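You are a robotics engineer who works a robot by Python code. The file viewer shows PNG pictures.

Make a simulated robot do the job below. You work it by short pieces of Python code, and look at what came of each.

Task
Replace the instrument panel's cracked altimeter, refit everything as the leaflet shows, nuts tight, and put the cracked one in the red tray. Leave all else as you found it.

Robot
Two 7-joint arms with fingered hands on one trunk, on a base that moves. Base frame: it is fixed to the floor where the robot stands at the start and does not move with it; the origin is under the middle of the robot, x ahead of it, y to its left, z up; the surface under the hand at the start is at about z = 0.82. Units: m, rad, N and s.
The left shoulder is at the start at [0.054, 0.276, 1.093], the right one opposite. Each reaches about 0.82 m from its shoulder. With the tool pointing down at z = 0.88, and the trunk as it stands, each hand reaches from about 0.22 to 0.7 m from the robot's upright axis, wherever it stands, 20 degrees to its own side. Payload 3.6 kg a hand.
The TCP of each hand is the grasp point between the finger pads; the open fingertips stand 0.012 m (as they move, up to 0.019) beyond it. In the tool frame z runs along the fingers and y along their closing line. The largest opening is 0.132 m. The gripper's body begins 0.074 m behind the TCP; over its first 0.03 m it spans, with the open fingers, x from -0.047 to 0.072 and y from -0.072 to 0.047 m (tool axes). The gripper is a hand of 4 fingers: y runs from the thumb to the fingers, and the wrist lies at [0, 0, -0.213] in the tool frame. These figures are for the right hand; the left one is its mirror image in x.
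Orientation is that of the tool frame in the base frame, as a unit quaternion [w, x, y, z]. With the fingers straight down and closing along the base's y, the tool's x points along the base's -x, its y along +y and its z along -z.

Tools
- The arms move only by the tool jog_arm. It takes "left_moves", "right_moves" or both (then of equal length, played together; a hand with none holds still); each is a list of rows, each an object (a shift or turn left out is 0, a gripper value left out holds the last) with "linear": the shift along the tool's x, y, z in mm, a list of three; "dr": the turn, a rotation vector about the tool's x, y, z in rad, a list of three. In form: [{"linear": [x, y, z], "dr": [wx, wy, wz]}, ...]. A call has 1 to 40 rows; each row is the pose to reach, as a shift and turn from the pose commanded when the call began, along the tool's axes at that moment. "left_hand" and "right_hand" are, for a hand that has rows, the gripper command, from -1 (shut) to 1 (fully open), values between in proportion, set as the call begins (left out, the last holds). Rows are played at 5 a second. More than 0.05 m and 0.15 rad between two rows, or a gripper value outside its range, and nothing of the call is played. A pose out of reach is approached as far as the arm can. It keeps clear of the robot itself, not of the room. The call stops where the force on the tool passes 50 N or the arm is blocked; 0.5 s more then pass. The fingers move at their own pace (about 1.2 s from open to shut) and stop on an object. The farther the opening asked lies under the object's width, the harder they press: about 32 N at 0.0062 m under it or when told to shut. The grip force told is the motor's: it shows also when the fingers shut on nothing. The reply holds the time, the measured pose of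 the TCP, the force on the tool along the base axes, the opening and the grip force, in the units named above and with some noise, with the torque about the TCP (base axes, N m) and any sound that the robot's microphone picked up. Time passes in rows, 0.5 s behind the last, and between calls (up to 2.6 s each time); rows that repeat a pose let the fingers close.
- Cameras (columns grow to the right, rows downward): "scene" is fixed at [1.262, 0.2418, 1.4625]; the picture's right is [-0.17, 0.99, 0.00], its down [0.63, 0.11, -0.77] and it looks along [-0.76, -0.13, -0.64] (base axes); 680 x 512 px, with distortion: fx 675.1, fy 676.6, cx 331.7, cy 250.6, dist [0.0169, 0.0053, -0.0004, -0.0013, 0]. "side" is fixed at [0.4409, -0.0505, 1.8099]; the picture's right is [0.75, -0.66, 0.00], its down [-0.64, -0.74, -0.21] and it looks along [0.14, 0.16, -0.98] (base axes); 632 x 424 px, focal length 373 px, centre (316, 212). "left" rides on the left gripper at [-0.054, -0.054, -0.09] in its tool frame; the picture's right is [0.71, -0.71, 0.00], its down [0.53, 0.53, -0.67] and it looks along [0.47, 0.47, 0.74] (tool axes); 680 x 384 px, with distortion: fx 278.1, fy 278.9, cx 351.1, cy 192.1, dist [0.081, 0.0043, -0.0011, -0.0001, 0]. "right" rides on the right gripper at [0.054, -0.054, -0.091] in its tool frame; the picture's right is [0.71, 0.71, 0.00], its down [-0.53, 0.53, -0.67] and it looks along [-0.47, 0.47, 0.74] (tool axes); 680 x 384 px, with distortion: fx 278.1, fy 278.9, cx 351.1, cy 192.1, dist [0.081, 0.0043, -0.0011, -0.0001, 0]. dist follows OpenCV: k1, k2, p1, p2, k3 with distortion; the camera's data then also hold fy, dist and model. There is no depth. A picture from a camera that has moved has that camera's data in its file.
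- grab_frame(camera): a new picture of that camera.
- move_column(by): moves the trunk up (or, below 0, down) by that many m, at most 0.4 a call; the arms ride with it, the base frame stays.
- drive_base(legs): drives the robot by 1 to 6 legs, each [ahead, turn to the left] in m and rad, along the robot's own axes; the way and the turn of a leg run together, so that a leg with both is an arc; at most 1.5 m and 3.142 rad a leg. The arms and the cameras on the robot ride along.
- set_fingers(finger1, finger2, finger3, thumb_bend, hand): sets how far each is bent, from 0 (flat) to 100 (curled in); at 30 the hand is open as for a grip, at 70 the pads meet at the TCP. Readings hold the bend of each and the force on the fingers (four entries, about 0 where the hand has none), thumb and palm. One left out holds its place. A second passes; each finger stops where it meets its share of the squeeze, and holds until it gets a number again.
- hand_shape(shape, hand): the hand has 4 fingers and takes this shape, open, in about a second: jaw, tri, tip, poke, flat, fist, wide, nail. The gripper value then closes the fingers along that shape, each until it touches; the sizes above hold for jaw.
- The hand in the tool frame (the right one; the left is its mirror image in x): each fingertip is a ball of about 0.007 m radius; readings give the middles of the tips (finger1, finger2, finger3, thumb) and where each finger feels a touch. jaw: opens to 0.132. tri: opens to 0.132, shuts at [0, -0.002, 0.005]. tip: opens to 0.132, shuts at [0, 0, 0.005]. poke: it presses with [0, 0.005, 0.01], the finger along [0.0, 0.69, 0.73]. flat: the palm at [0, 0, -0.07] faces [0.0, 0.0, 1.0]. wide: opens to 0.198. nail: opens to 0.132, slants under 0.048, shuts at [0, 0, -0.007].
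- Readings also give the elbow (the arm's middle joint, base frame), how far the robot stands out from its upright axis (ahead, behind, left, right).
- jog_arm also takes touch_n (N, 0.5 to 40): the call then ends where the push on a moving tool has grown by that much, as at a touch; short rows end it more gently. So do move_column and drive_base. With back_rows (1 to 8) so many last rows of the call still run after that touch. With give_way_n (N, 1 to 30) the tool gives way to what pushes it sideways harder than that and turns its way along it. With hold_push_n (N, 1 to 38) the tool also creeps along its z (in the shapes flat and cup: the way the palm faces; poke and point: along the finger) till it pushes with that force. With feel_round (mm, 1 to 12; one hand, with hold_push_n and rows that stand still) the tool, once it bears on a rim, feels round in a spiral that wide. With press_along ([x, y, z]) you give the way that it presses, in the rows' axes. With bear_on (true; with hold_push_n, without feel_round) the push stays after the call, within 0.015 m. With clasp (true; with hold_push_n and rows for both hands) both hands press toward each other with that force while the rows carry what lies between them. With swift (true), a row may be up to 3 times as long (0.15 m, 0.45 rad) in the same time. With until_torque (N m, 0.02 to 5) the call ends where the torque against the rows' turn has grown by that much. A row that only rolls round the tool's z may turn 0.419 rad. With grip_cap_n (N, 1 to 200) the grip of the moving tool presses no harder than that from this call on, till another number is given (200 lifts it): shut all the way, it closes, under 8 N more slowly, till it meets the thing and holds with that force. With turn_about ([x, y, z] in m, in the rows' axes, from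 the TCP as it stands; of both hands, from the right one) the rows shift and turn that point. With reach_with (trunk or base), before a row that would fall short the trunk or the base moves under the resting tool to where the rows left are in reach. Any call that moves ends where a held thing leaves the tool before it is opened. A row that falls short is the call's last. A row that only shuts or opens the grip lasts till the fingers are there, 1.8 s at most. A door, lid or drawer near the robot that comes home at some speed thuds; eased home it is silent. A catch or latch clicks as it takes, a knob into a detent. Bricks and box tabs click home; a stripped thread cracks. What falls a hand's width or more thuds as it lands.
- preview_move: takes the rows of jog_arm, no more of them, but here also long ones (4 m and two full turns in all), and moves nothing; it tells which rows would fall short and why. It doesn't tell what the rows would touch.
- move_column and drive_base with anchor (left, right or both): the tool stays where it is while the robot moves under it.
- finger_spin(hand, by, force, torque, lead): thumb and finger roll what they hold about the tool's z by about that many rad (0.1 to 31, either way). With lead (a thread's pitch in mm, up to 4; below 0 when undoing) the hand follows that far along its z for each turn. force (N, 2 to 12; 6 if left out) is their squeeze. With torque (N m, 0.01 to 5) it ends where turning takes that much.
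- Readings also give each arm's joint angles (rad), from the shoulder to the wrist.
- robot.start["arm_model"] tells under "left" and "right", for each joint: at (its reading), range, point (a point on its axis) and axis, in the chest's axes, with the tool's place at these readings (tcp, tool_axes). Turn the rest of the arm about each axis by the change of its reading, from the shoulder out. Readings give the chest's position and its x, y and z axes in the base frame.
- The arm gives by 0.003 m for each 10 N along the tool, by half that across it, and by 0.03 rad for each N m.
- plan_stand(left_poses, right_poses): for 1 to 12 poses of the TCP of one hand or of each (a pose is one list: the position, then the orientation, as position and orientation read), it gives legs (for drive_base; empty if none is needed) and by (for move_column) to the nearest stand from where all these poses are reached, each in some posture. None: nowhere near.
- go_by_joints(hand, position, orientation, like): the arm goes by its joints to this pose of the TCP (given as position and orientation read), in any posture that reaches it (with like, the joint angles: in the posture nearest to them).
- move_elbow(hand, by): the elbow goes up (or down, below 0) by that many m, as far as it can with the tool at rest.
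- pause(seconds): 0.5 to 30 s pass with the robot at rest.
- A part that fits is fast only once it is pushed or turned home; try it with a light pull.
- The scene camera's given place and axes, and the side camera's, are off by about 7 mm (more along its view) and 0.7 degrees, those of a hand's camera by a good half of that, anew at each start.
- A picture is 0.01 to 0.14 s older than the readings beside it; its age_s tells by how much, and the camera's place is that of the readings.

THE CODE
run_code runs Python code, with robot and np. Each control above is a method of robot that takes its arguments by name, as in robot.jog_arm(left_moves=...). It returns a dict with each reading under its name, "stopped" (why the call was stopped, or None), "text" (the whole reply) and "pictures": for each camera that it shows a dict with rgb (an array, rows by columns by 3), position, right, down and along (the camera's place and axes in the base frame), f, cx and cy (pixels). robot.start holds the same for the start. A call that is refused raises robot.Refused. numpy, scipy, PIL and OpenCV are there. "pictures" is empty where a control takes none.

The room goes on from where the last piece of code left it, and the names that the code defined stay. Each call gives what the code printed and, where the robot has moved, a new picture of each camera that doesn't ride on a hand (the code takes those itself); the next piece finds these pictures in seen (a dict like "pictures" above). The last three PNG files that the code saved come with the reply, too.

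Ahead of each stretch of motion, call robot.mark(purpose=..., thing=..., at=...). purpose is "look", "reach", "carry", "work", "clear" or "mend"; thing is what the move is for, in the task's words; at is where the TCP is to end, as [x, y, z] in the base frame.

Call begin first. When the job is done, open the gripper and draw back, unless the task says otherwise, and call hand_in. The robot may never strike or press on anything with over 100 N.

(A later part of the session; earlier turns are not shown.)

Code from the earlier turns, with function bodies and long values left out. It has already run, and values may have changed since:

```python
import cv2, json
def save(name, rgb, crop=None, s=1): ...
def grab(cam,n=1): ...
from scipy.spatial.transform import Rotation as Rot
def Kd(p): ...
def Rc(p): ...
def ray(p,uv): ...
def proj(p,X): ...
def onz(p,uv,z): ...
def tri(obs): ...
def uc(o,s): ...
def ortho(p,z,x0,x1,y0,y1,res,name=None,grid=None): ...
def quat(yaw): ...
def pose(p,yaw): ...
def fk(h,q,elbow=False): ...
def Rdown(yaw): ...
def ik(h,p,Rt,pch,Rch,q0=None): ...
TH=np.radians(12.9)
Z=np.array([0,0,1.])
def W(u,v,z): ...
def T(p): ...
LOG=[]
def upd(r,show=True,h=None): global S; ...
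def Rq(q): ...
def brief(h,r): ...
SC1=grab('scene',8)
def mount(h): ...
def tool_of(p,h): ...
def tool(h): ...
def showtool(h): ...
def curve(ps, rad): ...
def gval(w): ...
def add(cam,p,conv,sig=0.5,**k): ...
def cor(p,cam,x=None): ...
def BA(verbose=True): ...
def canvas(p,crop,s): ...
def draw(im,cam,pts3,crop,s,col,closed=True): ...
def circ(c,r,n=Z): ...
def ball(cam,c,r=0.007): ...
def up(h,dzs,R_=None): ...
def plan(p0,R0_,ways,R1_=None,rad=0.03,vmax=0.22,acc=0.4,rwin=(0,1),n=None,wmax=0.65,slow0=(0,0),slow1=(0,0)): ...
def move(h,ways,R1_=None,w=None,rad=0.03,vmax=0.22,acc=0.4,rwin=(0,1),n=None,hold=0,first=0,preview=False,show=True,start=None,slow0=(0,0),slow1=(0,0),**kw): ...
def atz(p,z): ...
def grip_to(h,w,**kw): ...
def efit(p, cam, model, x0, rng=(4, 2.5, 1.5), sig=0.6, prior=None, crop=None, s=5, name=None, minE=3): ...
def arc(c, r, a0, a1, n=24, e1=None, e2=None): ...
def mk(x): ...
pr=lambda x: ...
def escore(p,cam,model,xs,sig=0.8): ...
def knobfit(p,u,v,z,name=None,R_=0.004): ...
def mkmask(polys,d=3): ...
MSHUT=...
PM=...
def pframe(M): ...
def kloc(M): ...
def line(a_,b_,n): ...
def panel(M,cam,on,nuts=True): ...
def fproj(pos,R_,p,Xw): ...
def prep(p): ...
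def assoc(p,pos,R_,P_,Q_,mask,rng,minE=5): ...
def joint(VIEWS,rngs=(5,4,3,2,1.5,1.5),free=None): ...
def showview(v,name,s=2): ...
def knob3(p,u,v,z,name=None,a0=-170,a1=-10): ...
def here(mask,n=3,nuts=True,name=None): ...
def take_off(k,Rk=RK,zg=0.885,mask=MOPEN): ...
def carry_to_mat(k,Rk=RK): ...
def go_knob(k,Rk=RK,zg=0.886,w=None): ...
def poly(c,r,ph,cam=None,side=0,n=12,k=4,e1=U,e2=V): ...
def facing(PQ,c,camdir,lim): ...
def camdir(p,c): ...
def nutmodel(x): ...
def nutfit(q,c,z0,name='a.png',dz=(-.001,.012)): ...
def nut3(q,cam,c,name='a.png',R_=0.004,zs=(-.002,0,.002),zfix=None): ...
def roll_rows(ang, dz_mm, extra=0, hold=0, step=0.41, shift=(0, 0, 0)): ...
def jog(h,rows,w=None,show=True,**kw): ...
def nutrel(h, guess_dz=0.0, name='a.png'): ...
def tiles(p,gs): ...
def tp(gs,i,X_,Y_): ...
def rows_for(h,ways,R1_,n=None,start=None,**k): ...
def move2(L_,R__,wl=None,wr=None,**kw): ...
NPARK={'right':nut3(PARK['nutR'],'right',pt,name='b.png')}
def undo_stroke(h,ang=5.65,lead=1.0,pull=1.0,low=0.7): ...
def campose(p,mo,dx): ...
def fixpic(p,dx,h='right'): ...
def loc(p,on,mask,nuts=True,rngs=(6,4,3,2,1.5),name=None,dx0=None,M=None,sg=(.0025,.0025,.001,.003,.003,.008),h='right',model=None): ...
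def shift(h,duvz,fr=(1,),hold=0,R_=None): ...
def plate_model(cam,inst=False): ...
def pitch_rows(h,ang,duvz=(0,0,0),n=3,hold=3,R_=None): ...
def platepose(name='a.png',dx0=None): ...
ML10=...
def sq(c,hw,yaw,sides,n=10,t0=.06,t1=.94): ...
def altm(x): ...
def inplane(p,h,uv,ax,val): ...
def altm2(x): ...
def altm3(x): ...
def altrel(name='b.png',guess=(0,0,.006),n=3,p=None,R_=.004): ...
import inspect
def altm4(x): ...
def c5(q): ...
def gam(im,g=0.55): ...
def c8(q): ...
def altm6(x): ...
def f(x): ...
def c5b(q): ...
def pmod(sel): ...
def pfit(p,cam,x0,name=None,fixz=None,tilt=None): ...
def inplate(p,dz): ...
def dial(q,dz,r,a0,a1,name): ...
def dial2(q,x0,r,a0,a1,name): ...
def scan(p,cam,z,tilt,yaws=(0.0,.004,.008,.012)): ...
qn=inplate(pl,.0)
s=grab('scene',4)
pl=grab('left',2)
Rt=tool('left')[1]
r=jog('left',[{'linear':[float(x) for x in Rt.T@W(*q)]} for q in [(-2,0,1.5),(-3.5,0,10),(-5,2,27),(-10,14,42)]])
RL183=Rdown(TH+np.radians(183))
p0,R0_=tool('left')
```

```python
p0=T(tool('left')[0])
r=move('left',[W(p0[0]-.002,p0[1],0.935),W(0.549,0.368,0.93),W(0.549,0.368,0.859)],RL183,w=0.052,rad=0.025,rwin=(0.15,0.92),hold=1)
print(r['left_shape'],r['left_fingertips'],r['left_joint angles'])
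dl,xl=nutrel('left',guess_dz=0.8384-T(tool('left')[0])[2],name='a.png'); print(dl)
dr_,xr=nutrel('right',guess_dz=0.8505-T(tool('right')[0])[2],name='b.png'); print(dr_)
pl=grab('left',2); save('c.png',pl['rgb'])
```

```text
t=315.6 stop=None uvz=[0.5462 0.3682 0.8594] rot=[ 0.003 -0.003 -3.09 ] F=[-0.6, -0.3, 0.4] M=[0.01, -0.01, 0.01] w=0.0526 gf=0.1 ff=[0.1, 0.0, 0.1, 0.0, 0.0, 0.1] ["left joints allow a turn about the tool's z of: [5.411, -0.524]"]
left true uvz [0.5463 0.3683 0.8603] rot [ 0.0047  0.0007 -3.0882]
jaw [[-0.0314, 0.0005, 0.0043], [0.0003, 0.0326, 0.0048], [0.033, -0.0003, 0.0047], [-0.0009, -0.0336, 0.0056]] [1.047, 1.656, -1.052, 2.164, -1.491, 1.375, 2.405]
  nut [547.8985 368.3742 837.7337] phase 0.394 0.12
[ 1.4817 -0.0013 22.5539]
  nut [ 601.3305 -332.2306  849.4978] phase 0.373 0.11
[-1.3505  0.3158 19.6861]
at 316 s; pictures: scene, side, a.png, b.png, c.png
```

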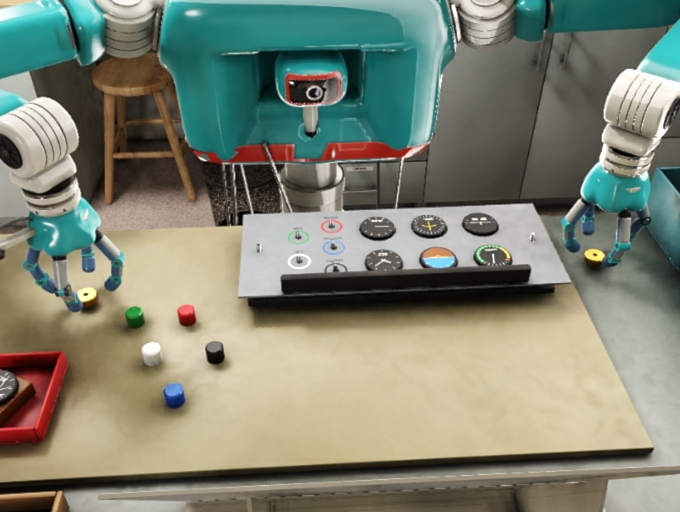

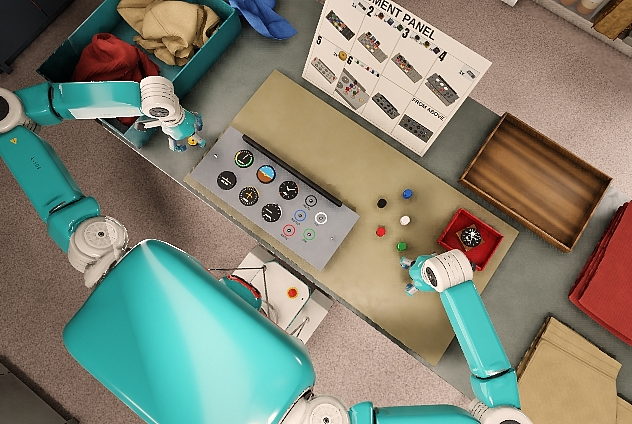

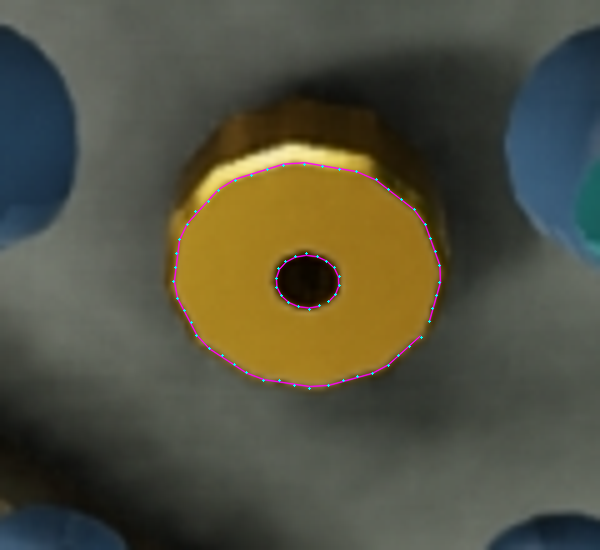

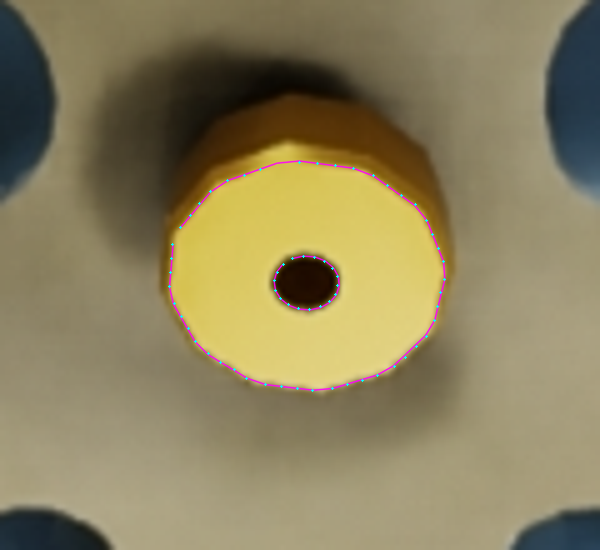

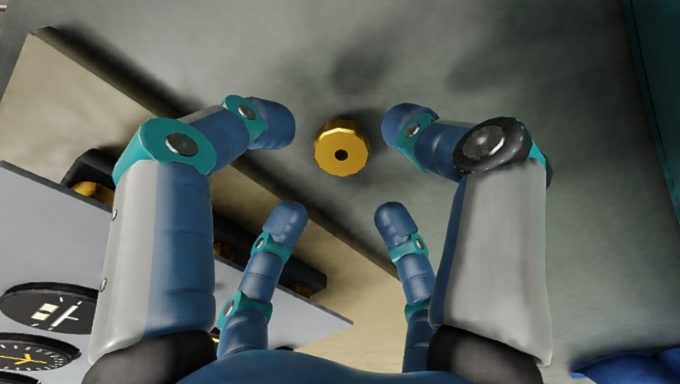

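```python
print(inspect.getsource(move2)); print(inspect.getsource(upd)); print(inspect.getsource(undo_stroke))
def rowsto(d,dr=0,fr=(.3,.7,.93,1)): return [{'linear':[float(x)*f for x in d],'dr':[0,0,float(dr*f)]} for f in fr]
robot.mark(purpose='reach',thing='both nuts',at=[float(x) for x in W(0.548,0.368,0.838)])
r=upd(robot.jog_arm(left_moves=rowsto(dl+np.array([0,0,0.0]),-0.08),right_moves=rowsto(dr_+np.array([0,0,0.3]),-0.11),left_hand=gval(0.040),right_hand=gval(0.040)),True,'left'); brief(r,'right')
dl,xl=nutrel('left',name='a.png'); print(dl)
dr_,xr=nutrel('right',name='b.png'); print(dr_)
```

```text
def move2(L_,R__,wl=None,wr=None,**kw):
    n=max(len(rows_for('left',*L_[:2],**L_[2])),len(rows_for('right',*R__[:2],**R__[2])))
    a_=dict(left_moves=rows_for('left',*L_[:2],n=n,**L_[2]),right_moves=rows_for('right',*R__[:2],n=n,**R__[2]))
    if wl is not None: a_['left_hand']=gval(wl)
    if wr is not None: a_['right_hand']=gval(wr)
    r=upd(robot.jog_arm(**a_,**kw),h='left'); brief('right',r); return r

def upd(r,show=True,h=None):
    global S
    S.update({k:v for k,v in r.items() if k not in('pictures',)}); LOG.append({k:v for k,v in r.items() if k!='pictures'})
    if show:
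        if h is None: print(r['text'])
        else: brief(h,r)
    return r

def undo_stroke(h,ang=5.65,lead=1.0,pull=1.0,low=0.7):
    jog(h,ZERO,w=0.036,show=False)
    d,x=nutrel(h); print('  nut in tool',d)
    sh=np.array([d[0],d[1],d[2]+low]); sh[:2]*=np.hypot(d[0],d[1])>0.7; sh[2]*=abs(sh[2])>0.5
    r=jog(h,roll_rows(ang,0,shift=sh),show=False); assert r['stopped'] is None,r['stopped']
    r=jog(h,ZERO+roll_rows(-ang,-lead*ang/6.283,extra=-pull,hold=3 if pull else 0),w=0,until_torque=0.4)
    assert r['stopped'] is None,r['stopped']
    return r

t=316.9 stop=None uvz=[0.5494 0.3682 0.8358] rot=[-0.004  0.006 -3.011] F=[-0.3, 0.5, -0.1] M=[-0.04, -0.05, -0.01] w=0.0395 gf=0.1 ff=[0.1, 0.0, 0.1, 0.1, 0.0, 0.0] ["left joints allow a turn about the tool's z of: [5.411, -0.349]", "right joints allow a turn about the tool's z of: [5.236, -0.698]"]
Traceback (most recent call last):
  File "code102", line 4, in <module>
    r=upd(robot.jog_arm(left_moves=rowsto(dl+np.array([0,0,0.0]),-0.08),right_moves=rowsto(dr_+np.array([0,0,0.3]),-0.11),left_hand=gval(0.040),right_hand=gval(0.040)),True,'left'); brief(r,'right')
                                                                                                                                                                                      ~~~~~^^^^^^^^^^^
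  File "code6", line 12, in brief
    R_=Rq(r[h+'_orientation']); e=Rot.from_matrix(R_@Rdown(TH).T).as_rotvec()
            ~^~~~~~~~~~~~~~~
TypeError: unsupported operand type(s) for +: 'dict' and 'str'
at 317 s; pictures: scene, side
```

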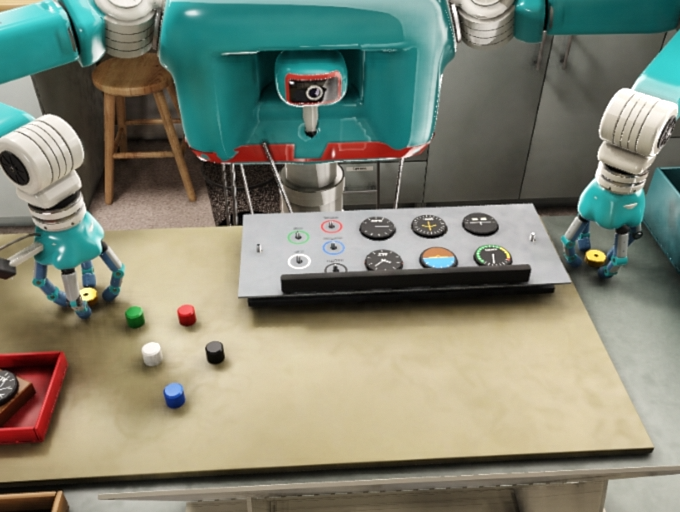

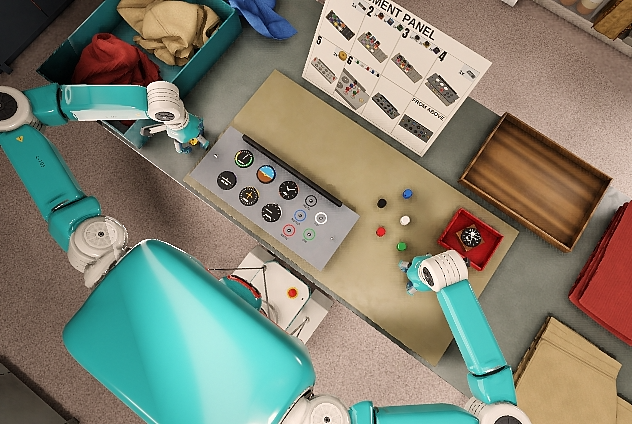

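```python
brief('right',LOG[-1])
dl,xl=nutrel('left',name='a.png'); print(dl)
dr_,xr=nutrel('right',name='b.png'); print(dr_)
SCP=grab('scene',8); SDP=grab('side',8)
im=np.vstack([np.hstack([SCP['rgb'][235:260,247:272],SCP['rgb'][225:250,520:545]]),np.hstack([SDP['rgb'][226:251,320:345],SDP['rgb'][144:169,204:229]])])
save('c.png',im,crop=(0,0,50,50),s=20)
```

```text
t=316.9 stop=None uvz=[ 0.6018 -0.3334  0.847 ] rot=[ 0.001 -0.004  1.681] F=[0.2, 0.4, 0.3] M=[-0.03, 0.01, 0.01] w=0.0395 gf=0.1 ff=[0.0, 0.0, 0.0, 0.0, 0.0, 0.1] ["left joints allow a turn about the tool's z of: [5.411, -0.349]", "right joints allow a turn about the tool's z of: [5.236, -0.698]"]
  nut [550.2702 370.0213 839.2679] phase 0.387 0.13
[ 0.2885 -1.7892 -1.4224]
  nut [ 600.778  -333.2742  849.3536] phase 0.363 0.1
[-0.4927 -0.3778 -1.2132]
at 317 s; pictures: a.png, b.png, c.png
```

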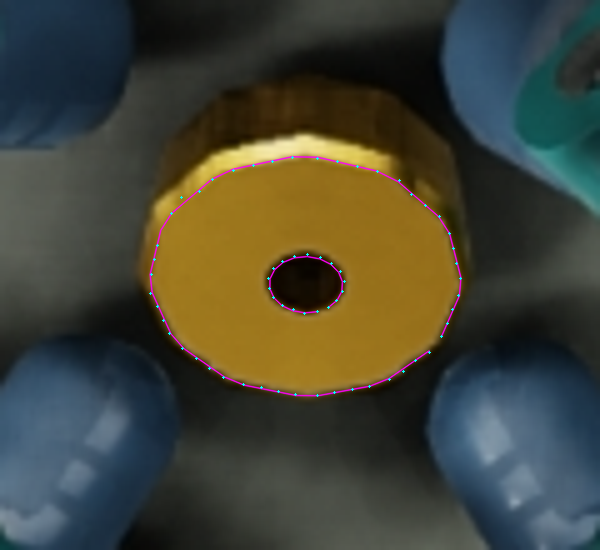

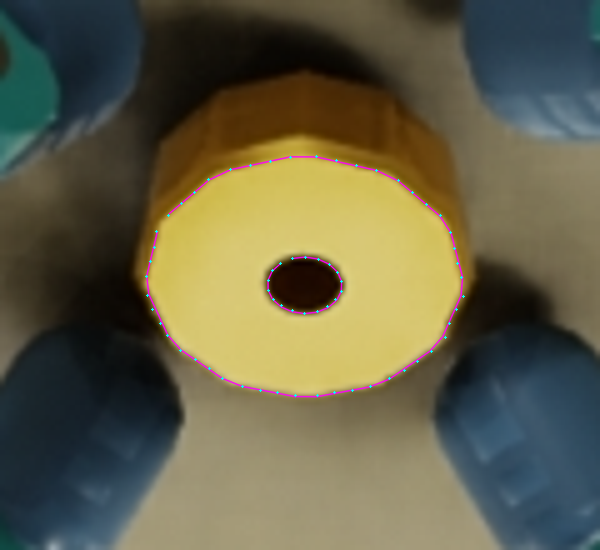

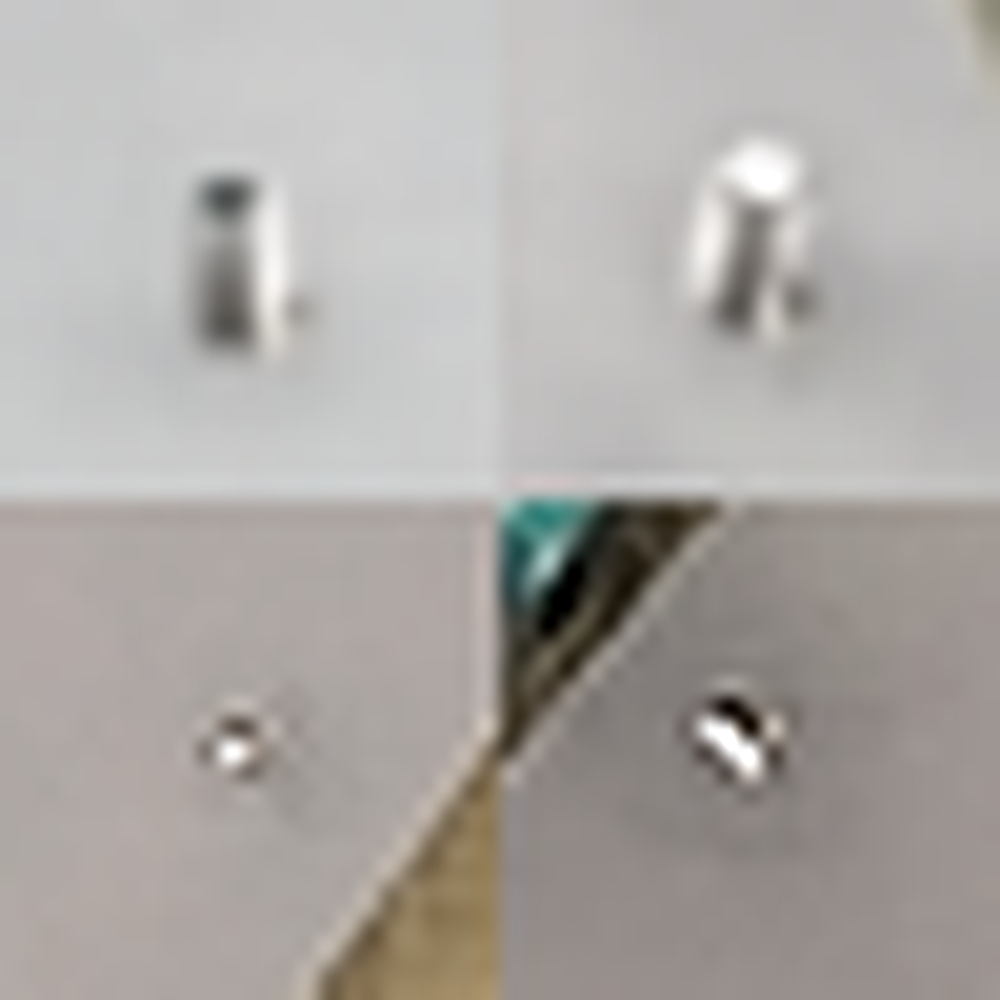

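```python
r=upd(robot.jog_arm(left_moves=rowsto((0.3,-1.8,-0.7),0,(1,1,1,1)),right_moves=rowsto((-0.5,-0.4,-0.5),0,(1,1,1,1)),left_hand=-1,right_hand=-1,grip_cap_n=15),True,'left'); brief('right',r)
for h in ('left','right'): print(r[h+'_fingertips'],r.get(h+'_touch'))
dl,xl=nutrel('left',name='a.png'); print(dl)
dr_,xr=nutrel('right',name='b.png'); print(dr_)
cs=cor(SCP,'scene'); cd=cor(SDP,'side')
for nm,a,b in (('right',(247+235/20-.5,235+195/20-.5),(320+235/20-.5,226+248/20-.5)),('left',(520+262/20-.5,225+172/20-.5),(204+220/20-.5,144+228/20-.5))):
    X,e=tri([(cs,np.array(a)),(cd,np.array(b))]); print(nm,T(X),e,T(onz(cs,np.array(a),.880)),T(onz(cd,np.array(b),.880)))
```

```text
t=318.2 stop=None uvz=[0.5488 0.3697 0.8371] rot=[-0.004  0.006 -3.011] F=[-0.3, -0.1, 0.6] M=[-0.01, 0.0, 0.04] w=0.023 gf=15.2 ff=[15.1, 13.6, 14.8, 0.0, 13.7, 0.0] ["left joints allow a turn about the tool's z of: [5.411, -0.524]", "right joints allow a turn about the tool's z of: [5.236, -0.698]"]
t=318.2 stop=None uvz=[ 0.6005 -0.3319  0.8493] rot=[ 0.    -0.002  1.679] F=[0.8, 0.8, -0.1] M=[-0.02, 0.02, 0.0] w=0.0234 gf=10.4 ff=[13.0, 13.3, 12.7, 0.0, 11.9, 0.0] ["left joints allow a turn about the tool's z of: [5.411, -0.524]", "right joints allow a turn about the tool's z of: [5.236, -0.698]"]
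[[-0.0169, 0.0, 0.0046], [0.0001, 0.0178, 0.005], [0.0185, 0.0002, 0.0053], [0.0004, -0.0176, 0.0054]] [[-0.0129, -0.0004, 0.0052], [-0.0001, 0.0142, 0.0044], [0.0142, -0.0007, 0.0061], [-0.0012, -0.0124, 0.0057]]
[[0.0173, -0.0003, 0.0046], [0.0002, 0.0175, 0.0048], [-0.0166, -0.0001, 0.0046], [-0.0003, -0.0176, 0.0056]] [[0.0138, -0.0006, 0.0055], [0.0003, 0.0129, 0.0049], [-0.013, 0.0001, 0.0053], [0.0, -0.0142, 0.005]]
  nut [550.1179 369.8826 839.4333] phase 0.386 0.1
[ 1.5208  0.7529 -1.368 ]
  nut [ 601.1979 -333.3513  849.9655] phase 0.363 0.12
[ 0.4156 -0.6461 -1.8503]
right [ 0.547  -0.105   0.8769] [1.0, 1.0] [ 0.5511 -0.1057  0.88  ] [ 0.5465 -0.1042  0.88  ]
left [0.5435 0.2766 0.8762] [0.7, 0.7] [0.5486 0.2737 0.88  ] [0.5431 0.2756 0.88  ]
at 318 s; pictures: scene, side, a.png, b.png
```

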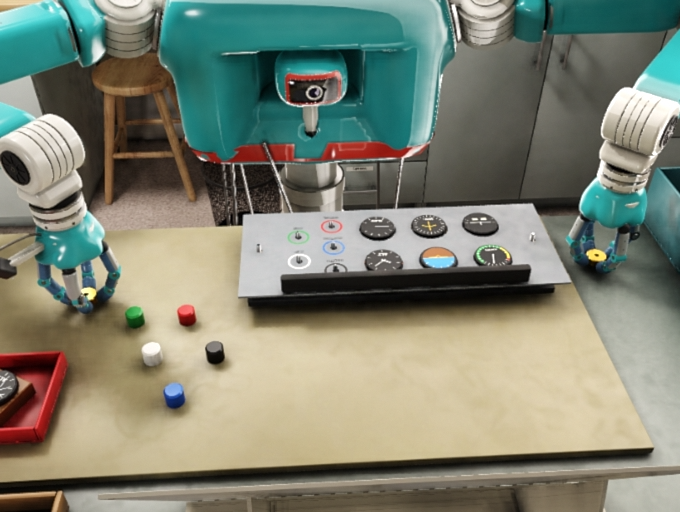

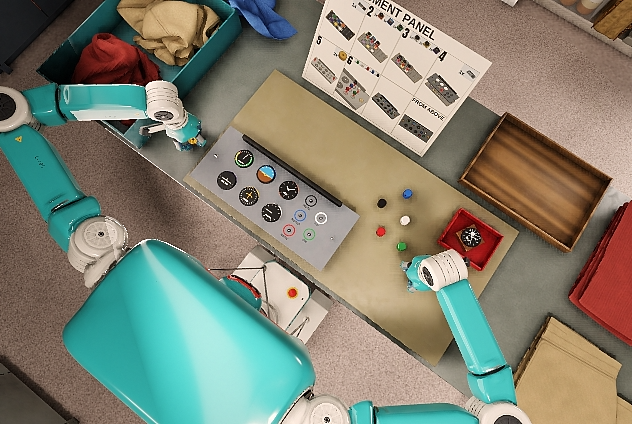

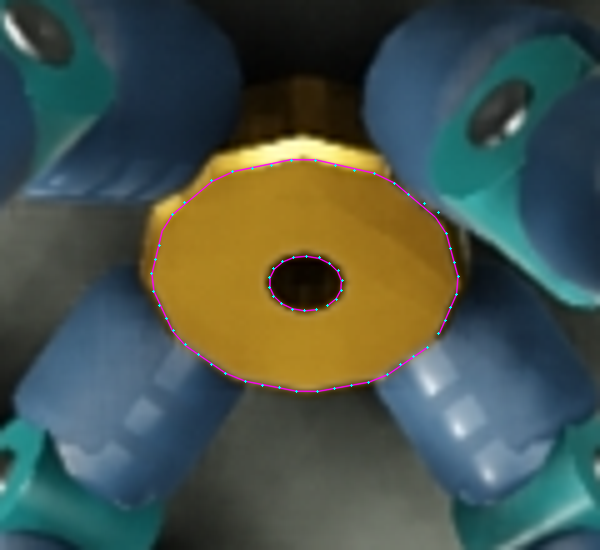

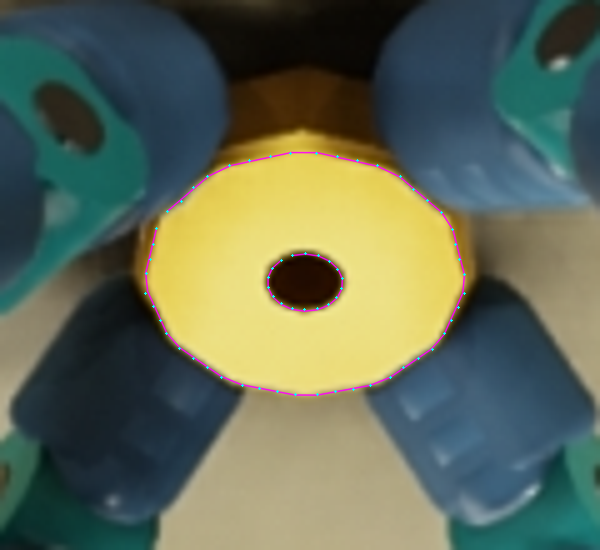

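```python
RR161=Rdown(TH+np.radians(160)); RL190=Rdown(TH+np.radians(189))
robot.mark(purpose='carry',thing='both nuts onto their studs',at=[float(x) for x in W(0.547,-0.106,0.888)])
Ls=([W(0.549,0.3697,0.932),W(0.544,0.2755,0.928),W(0.544,0.2755,0.922)],RL190,dict(rad=0.035))
Rs=([W(0.6005,-0.332,0.932),W(0.547,-0.106,0.928),W(0.547,-0.106,0.922)],RR161,dict(rad=0.035,rwin=(0.25,0.95)))
n=max(len(rows_for('left',*Ls[:2],**Ls[2])),len(rows_for('right',*Rs[:2],**Rs[2])))
print(n,robot.preview_move(left_moves=rows_for('left',*Ls[:2],n=n,**Ls[2]),right_moves=rows_for('right',*Rs[:2],n=n,**Rs[2]))['text'])
```

```text
16 every row is in reach
left fingertips at the last pose, as now bent (base frame): [[0.454, 0.384, 0.916], [0.476, 0.374, 0.916], [0.486, 0.397, 0.916], [0.463, 0.406, 0.916]]
right fingertips at the last pose, as now bent (base frame): [[0.576, 0.017, 0.917], [0.556, 0.002, 0.917], [0.541, 0.021, 0.917], [0.56, 0.037, 0.917]]
at 318 s; pictures: scene, side
```

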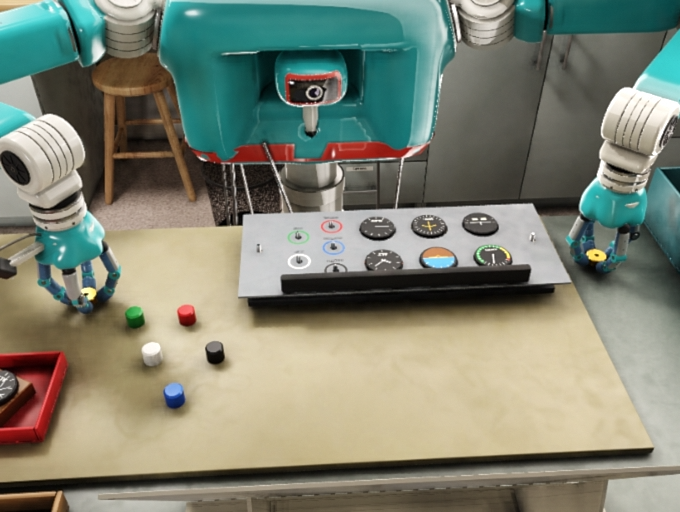

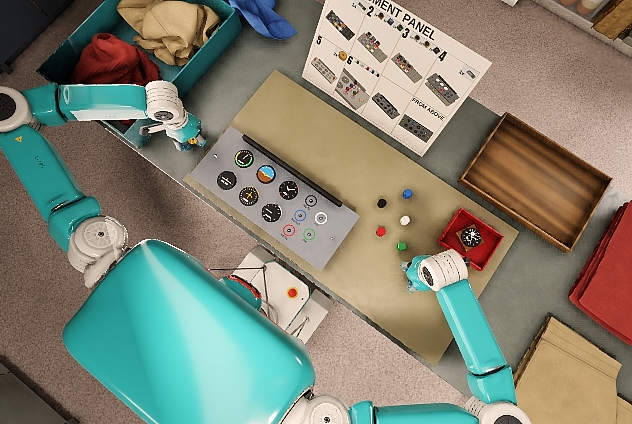

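```python
Ls[2].update(wmax=0.72); Rs[2].update(wmax=0.72,rwin=(0.12,0.97))
r=move2(Ls,Rs)
print(r['left_joint angles'],r['right_joint angles'])
pl=grab('left',5); pr=grab('right',5); s=grab('scene',6)
save('a.png',pl['rgb'],crop=(0,0,680,384),s=2); save('b.png',pr['rgb'],crop=(0,0,680,384),s=2); save('c.png',s['rgb'],crop=(220,170,600,310),s=4)
```

```text
t=321.1 stop=None uvz=[0.5455 0.276  0.9209] rot=[-0.005 -0.01  -2.984] F=[0.7, 0.5, -0.9] M=[-0.01, 0.0, -0.01] w=0.023 gf=15.3 ff=[14.6, 13.5, 14.5, 0.0, 13.6, 0.0] ["left joints allow a turn about the tool's z of: [5.76, -0.175]", "right joints allow a turn about the tool's z of: [5.76, -0.175]"]
t=321.1 stop=None uvz=[ 0.5473 -0.105   0.9226] rot=[-0.003  0.002  2.788] F=[-0.1, -0.1, -0.5] M=[0.02, 0.0, 0.01] w=0.0246 gf=10.0 ff=[10.3, 9.6, 10.2, 0.1, 8.2, 0.0] ["left joints allow a turn about the tool's z of: [5.76, -0.175]", "right joints allow a turn about the tool's z of: [5.76, -0.175]"]
[1.297, 1.456, -1.018, 2.238, -1.381, 1.576, 2.822] [1.52, 0.661, -1.073, 1.99, 1.641, -1.737, -2.731]
at 321 s; pictures: scene, side, a.png, b.png, c.png
```

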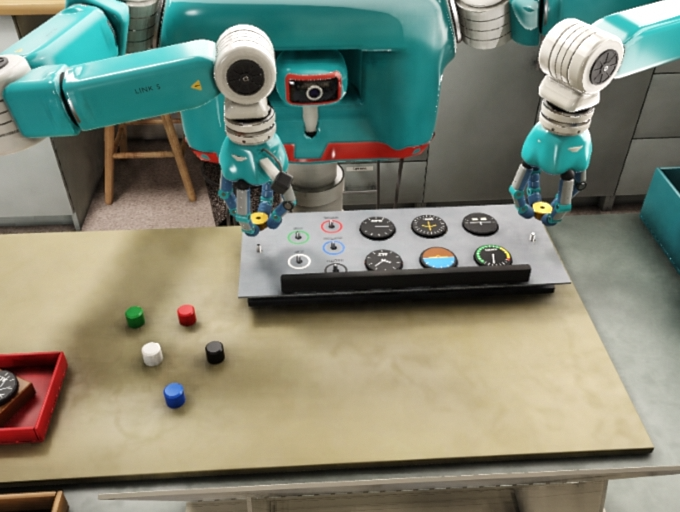

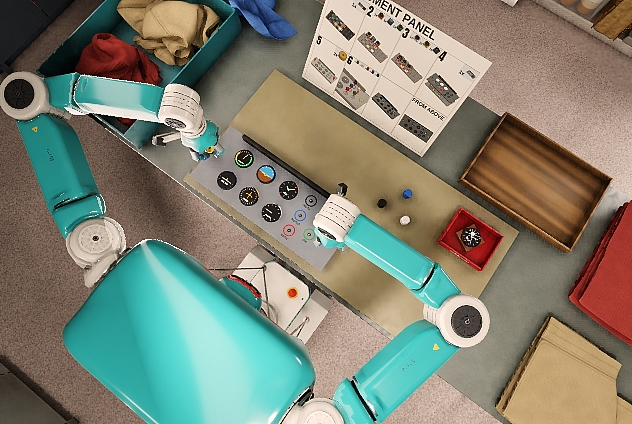

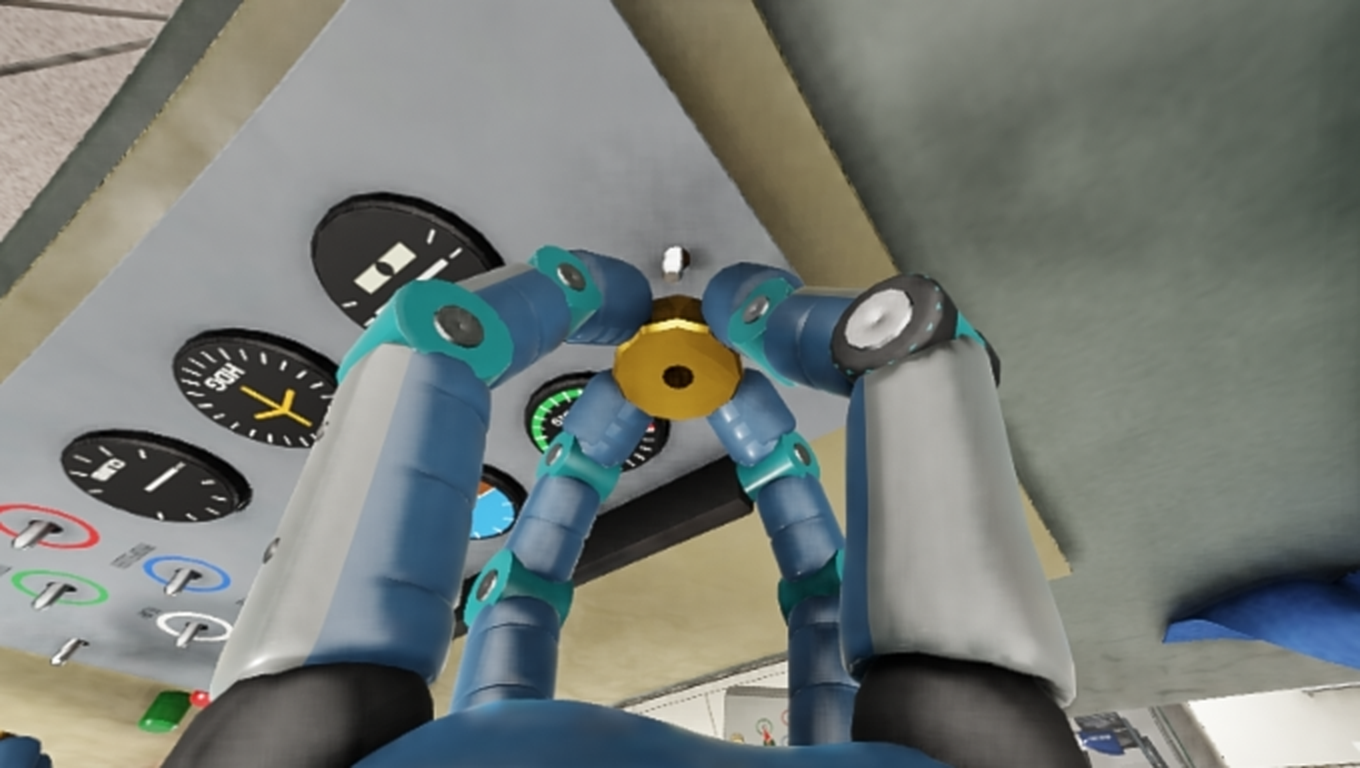

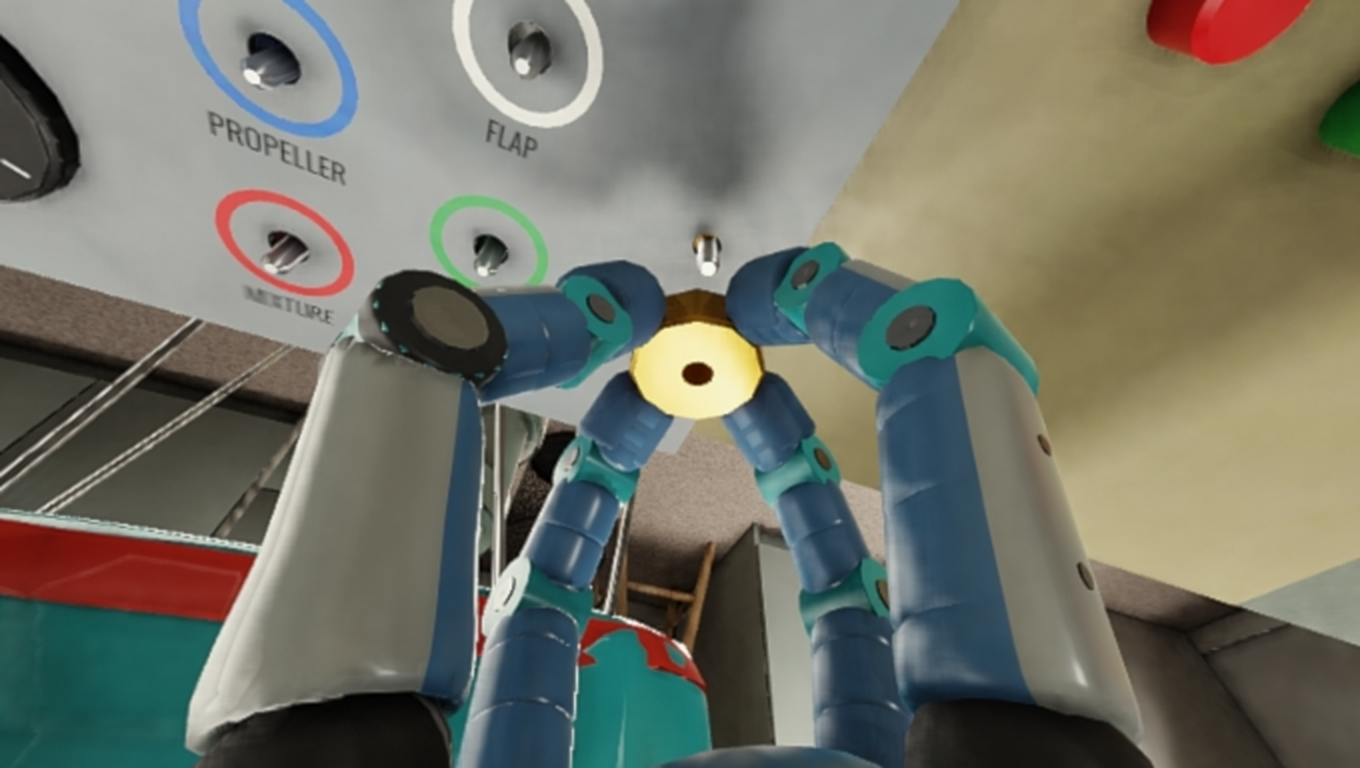

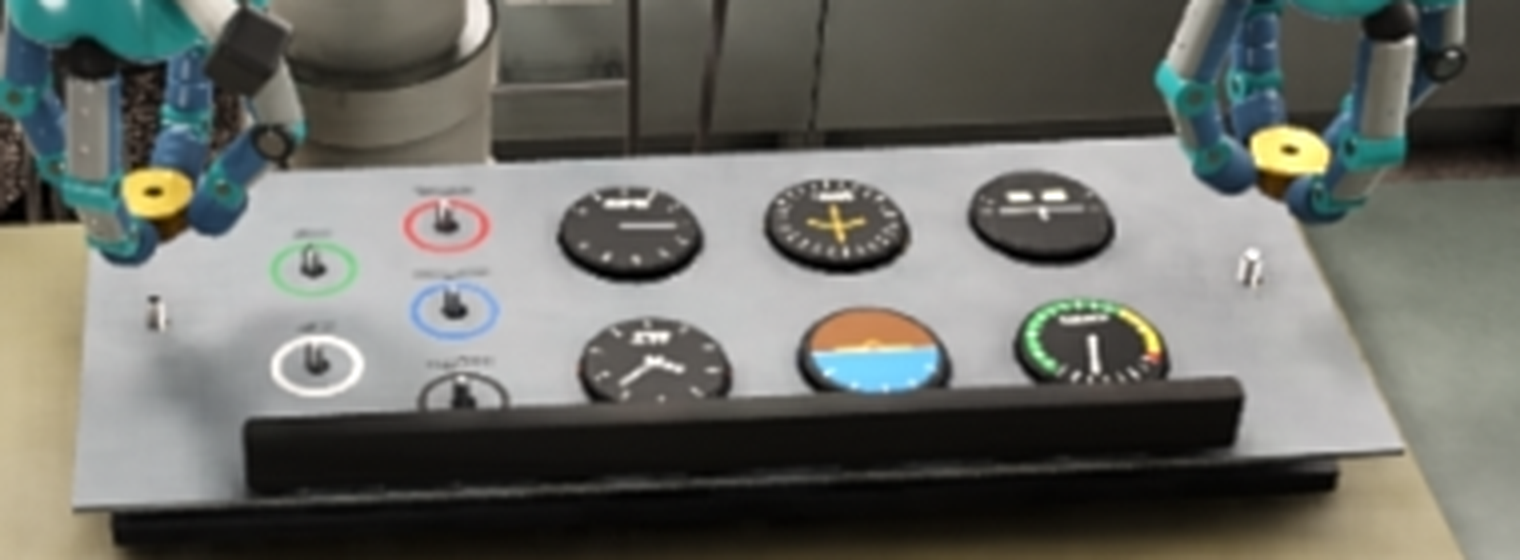

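```python
save('a.png',np.hstack([pl['rgb'][115:150,320:355],pr['rgb'][110:145,336:371]]),crop=(0,0,70,35),s=20)
ML0=np.ones(pl['rgb'].shape[:2],bool)
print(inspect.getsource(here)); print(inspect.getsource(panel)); print(type(MSHUT),MSHUT.dtype,MSHUT.mean(),ML10.mean())
st,qr=here(MSHUT,nuts=False)
save('c.png',np.hstack([(pr['rgb']*(0.4+0.6*(MSHUT>0))[...,None]).astype(np.uint8),(pl['rgb']*(0.4+0.6*(ML10>0))[...,None]).astype(np.uint8)]))
```

```text
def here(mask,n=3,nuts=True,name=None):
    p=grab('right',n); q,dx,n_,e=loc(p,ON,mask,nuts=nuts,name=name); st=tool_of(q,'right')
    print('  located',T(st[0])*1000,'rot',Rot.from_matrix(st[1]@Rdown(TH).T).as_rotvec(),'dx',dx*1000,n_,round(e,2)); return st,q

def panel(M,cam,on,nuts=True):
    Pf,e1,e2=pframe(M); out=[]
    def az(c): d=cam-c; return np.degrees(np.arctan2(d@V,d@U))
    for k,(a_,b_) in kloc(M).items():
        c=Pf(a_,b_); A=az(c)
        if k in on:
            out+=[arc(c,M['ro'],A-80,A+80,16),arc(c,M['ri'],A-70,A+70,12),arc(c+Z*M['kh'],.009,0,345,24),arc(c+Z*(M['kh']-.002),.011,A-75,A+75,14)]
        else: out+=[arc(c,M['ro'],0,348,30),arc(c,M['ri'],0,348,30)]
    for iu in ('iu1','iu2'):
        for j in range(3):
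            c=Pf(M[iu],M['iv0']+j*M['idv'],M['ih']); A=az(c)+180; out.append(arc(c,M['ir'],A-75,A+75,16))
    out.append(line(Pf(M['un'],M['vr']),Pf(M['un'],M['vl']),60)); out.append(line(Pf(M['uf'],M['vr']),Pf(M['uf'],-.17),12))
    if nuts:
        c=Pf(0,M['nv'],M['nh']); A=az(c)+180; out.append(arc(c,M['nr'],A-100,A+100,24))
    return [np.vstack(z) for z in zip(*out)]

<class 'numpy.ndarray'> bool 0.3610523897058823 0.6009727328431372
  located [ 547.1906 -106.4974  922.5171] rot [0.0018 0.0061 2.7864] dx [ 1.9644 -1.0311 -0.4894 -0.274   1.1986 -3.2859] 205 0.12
at 321 s; pictures: a.png, c.png
```

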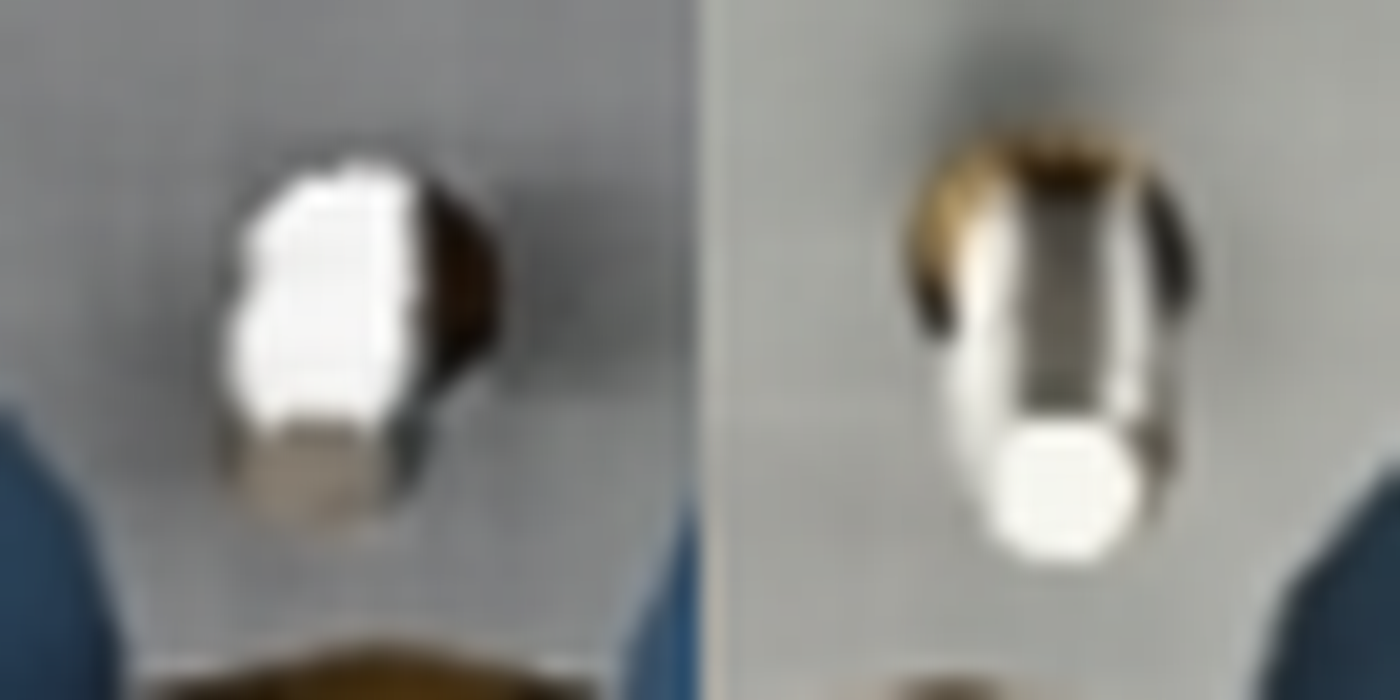

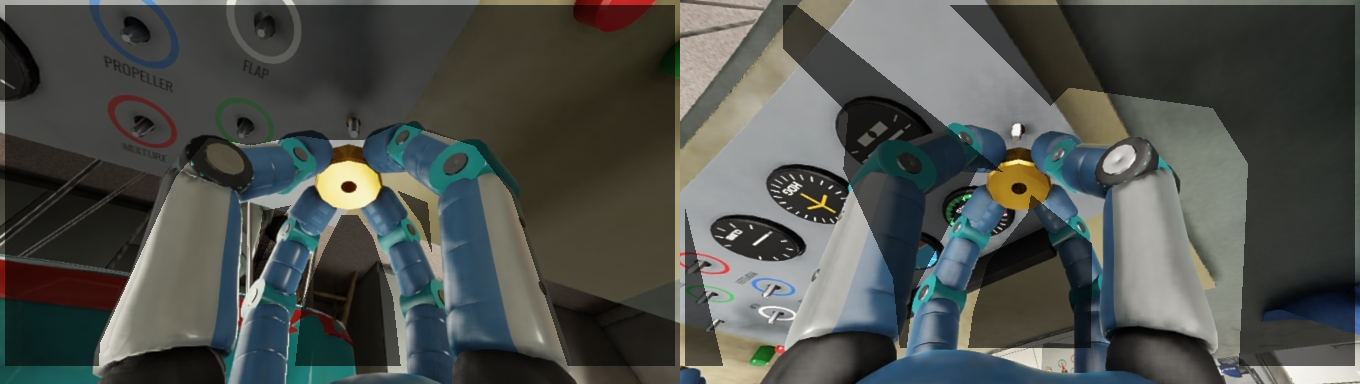

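```python
uvL=np.array([335.25,138.4]); uvR=np.array([353.65,134.0])
print('plate frame: right hole',T(onz(cor(qr,'right'),np.array([353.0,122.25]),.8689))*1000)
for z in (.878,.879,.880,.881,.882): print(z,T(onz(cor(qr,'right'),uvR,z))*1000)
xR=nut3(qr,'right',st[0]+Z*.0015,name='a.png',R_=.003)
# left camera against the plate
MLn=np.ones((384,680),bool); MLn[5:-5,5:-5]=False
mm=np.zeros((384,680),np.uint8); cv2.fillPoly(mm,[np.array([(100,384),(105,340),(165,180),(200,135),(265,120),(330,135),(350,135),(365,126),(470,130),(505,170),(545,384)])],1); MLn|=mm>0
def lmodel(cam):
    a,b=panel(PM,cam,[],False); Pf,e1,e2=pframe(PM); l=line(Pf(PM['un']+.004,.2165),Pf(PM['uf']-.004,.2165),50); return [np.vstack([a,l[0]]),np.vstack([b,l[1]])]
ql,dx,n_,e=loc(pl,[],MLn,h='left',model=lmodel,name='b.png',sg=(.003,.003,.001,.003,.003,.01)); stl=tool_of(ql,'left'); print(T(stl[0])*1000,dx*1000,n_,e)
xL=nut3(ql,'left',stl[0]+Z*.0015,name='c.png',R_=.003)
for z in (.878,.879,.880,.881,.882): print(z,T(onz(cor(ql,'left'),uvL,z))*1000)
# scene, differential
cs=cor(s,'scene')
def cen(im,x,y,r=3):
    g=im[y-r:y+r+1,x-r:x+r+1].astype(float)[...,:2].sum(-1); w=np.clip(np.median(g)-g-40,0,None); yy,xx=np.mgrid[-r:r+1,-r:r+1]; return np.array([x+(w*xx).sum()/w.sum(),y+(w*yy).sum()/w.sum()])
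for nm,(x,y),stp,xn in (('right',(258,217),(247+237/20-.5,235+197/20-.5),xR),('left',(542,207),(520+262/20-.5,225+172/20-.5),xL)):
    c=cen(s['rgb'],x,y); n3=T(onz(cs,c,xn[2])); print(nm,c,n3*1000)
    for z in (.878,.879,.880,.881,.882): print('   ',z,(T(onz(cs,np.array(stp),z))-n3)[:2]*1000)
```

```text
plate frame: right hole [ 547.9412 -108.2156  868.9   ]
0.878 [ 546.2672 -109.3296  878.    ]
0.879 [ 546.793  -109.0827  879.    ]
0.88 [ 547.3188 -108.8358  880.    ]
0.881 [ 547.8446 -108.5889  881.    ]
0.882 [ 548.3705 -108.3419  882.    ]
  nut [ 547.8285 -105.959   924.1994] phase 0.426 0.12
[545.6244 279.1169 924.2494] [  1.2895   3.3542   2.1663   0.5588   5.5128 -13.013 ] 297 0.15281038390355942
  nut [547.2694 278.5981 925.575 ] phase -0.106 0.16
0.878 [548.8129 273.0355 878.    ]
0.879 [548.3687 273.4411 879.    ]
0.88 [547.9246 273.8466 880.    ]
0.881 [547.4804 274.2522 881.    ]
0.882 [547.0363 274.6577 882.    ]
right [258.0104 217.4793] [ 549.8351 -103.0386  924.1994]
    0.878 [-1.0343 -2.7567]
    0.879 [ 0.2096 -2.6567]
    0.88 [ 1.4534 -2.5568]
    0.881 [ 2.6973 -2.4568]
    0.882 [ 3.9412 -2.3569]
left [541.9642 207.0373] [550.4153 277.0907 925.575 ]
    0.878 [-4.3538 -2.2927]
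    0.879 [-3.1052 -2.8496]
    0.88 [-1.8566 -3.4064]
    0.881 [-0.608  -3.9633]
    0.882 [ 0.6406 -4.5202]
at 321 s; pictures: a.png, b.png, c.png
```

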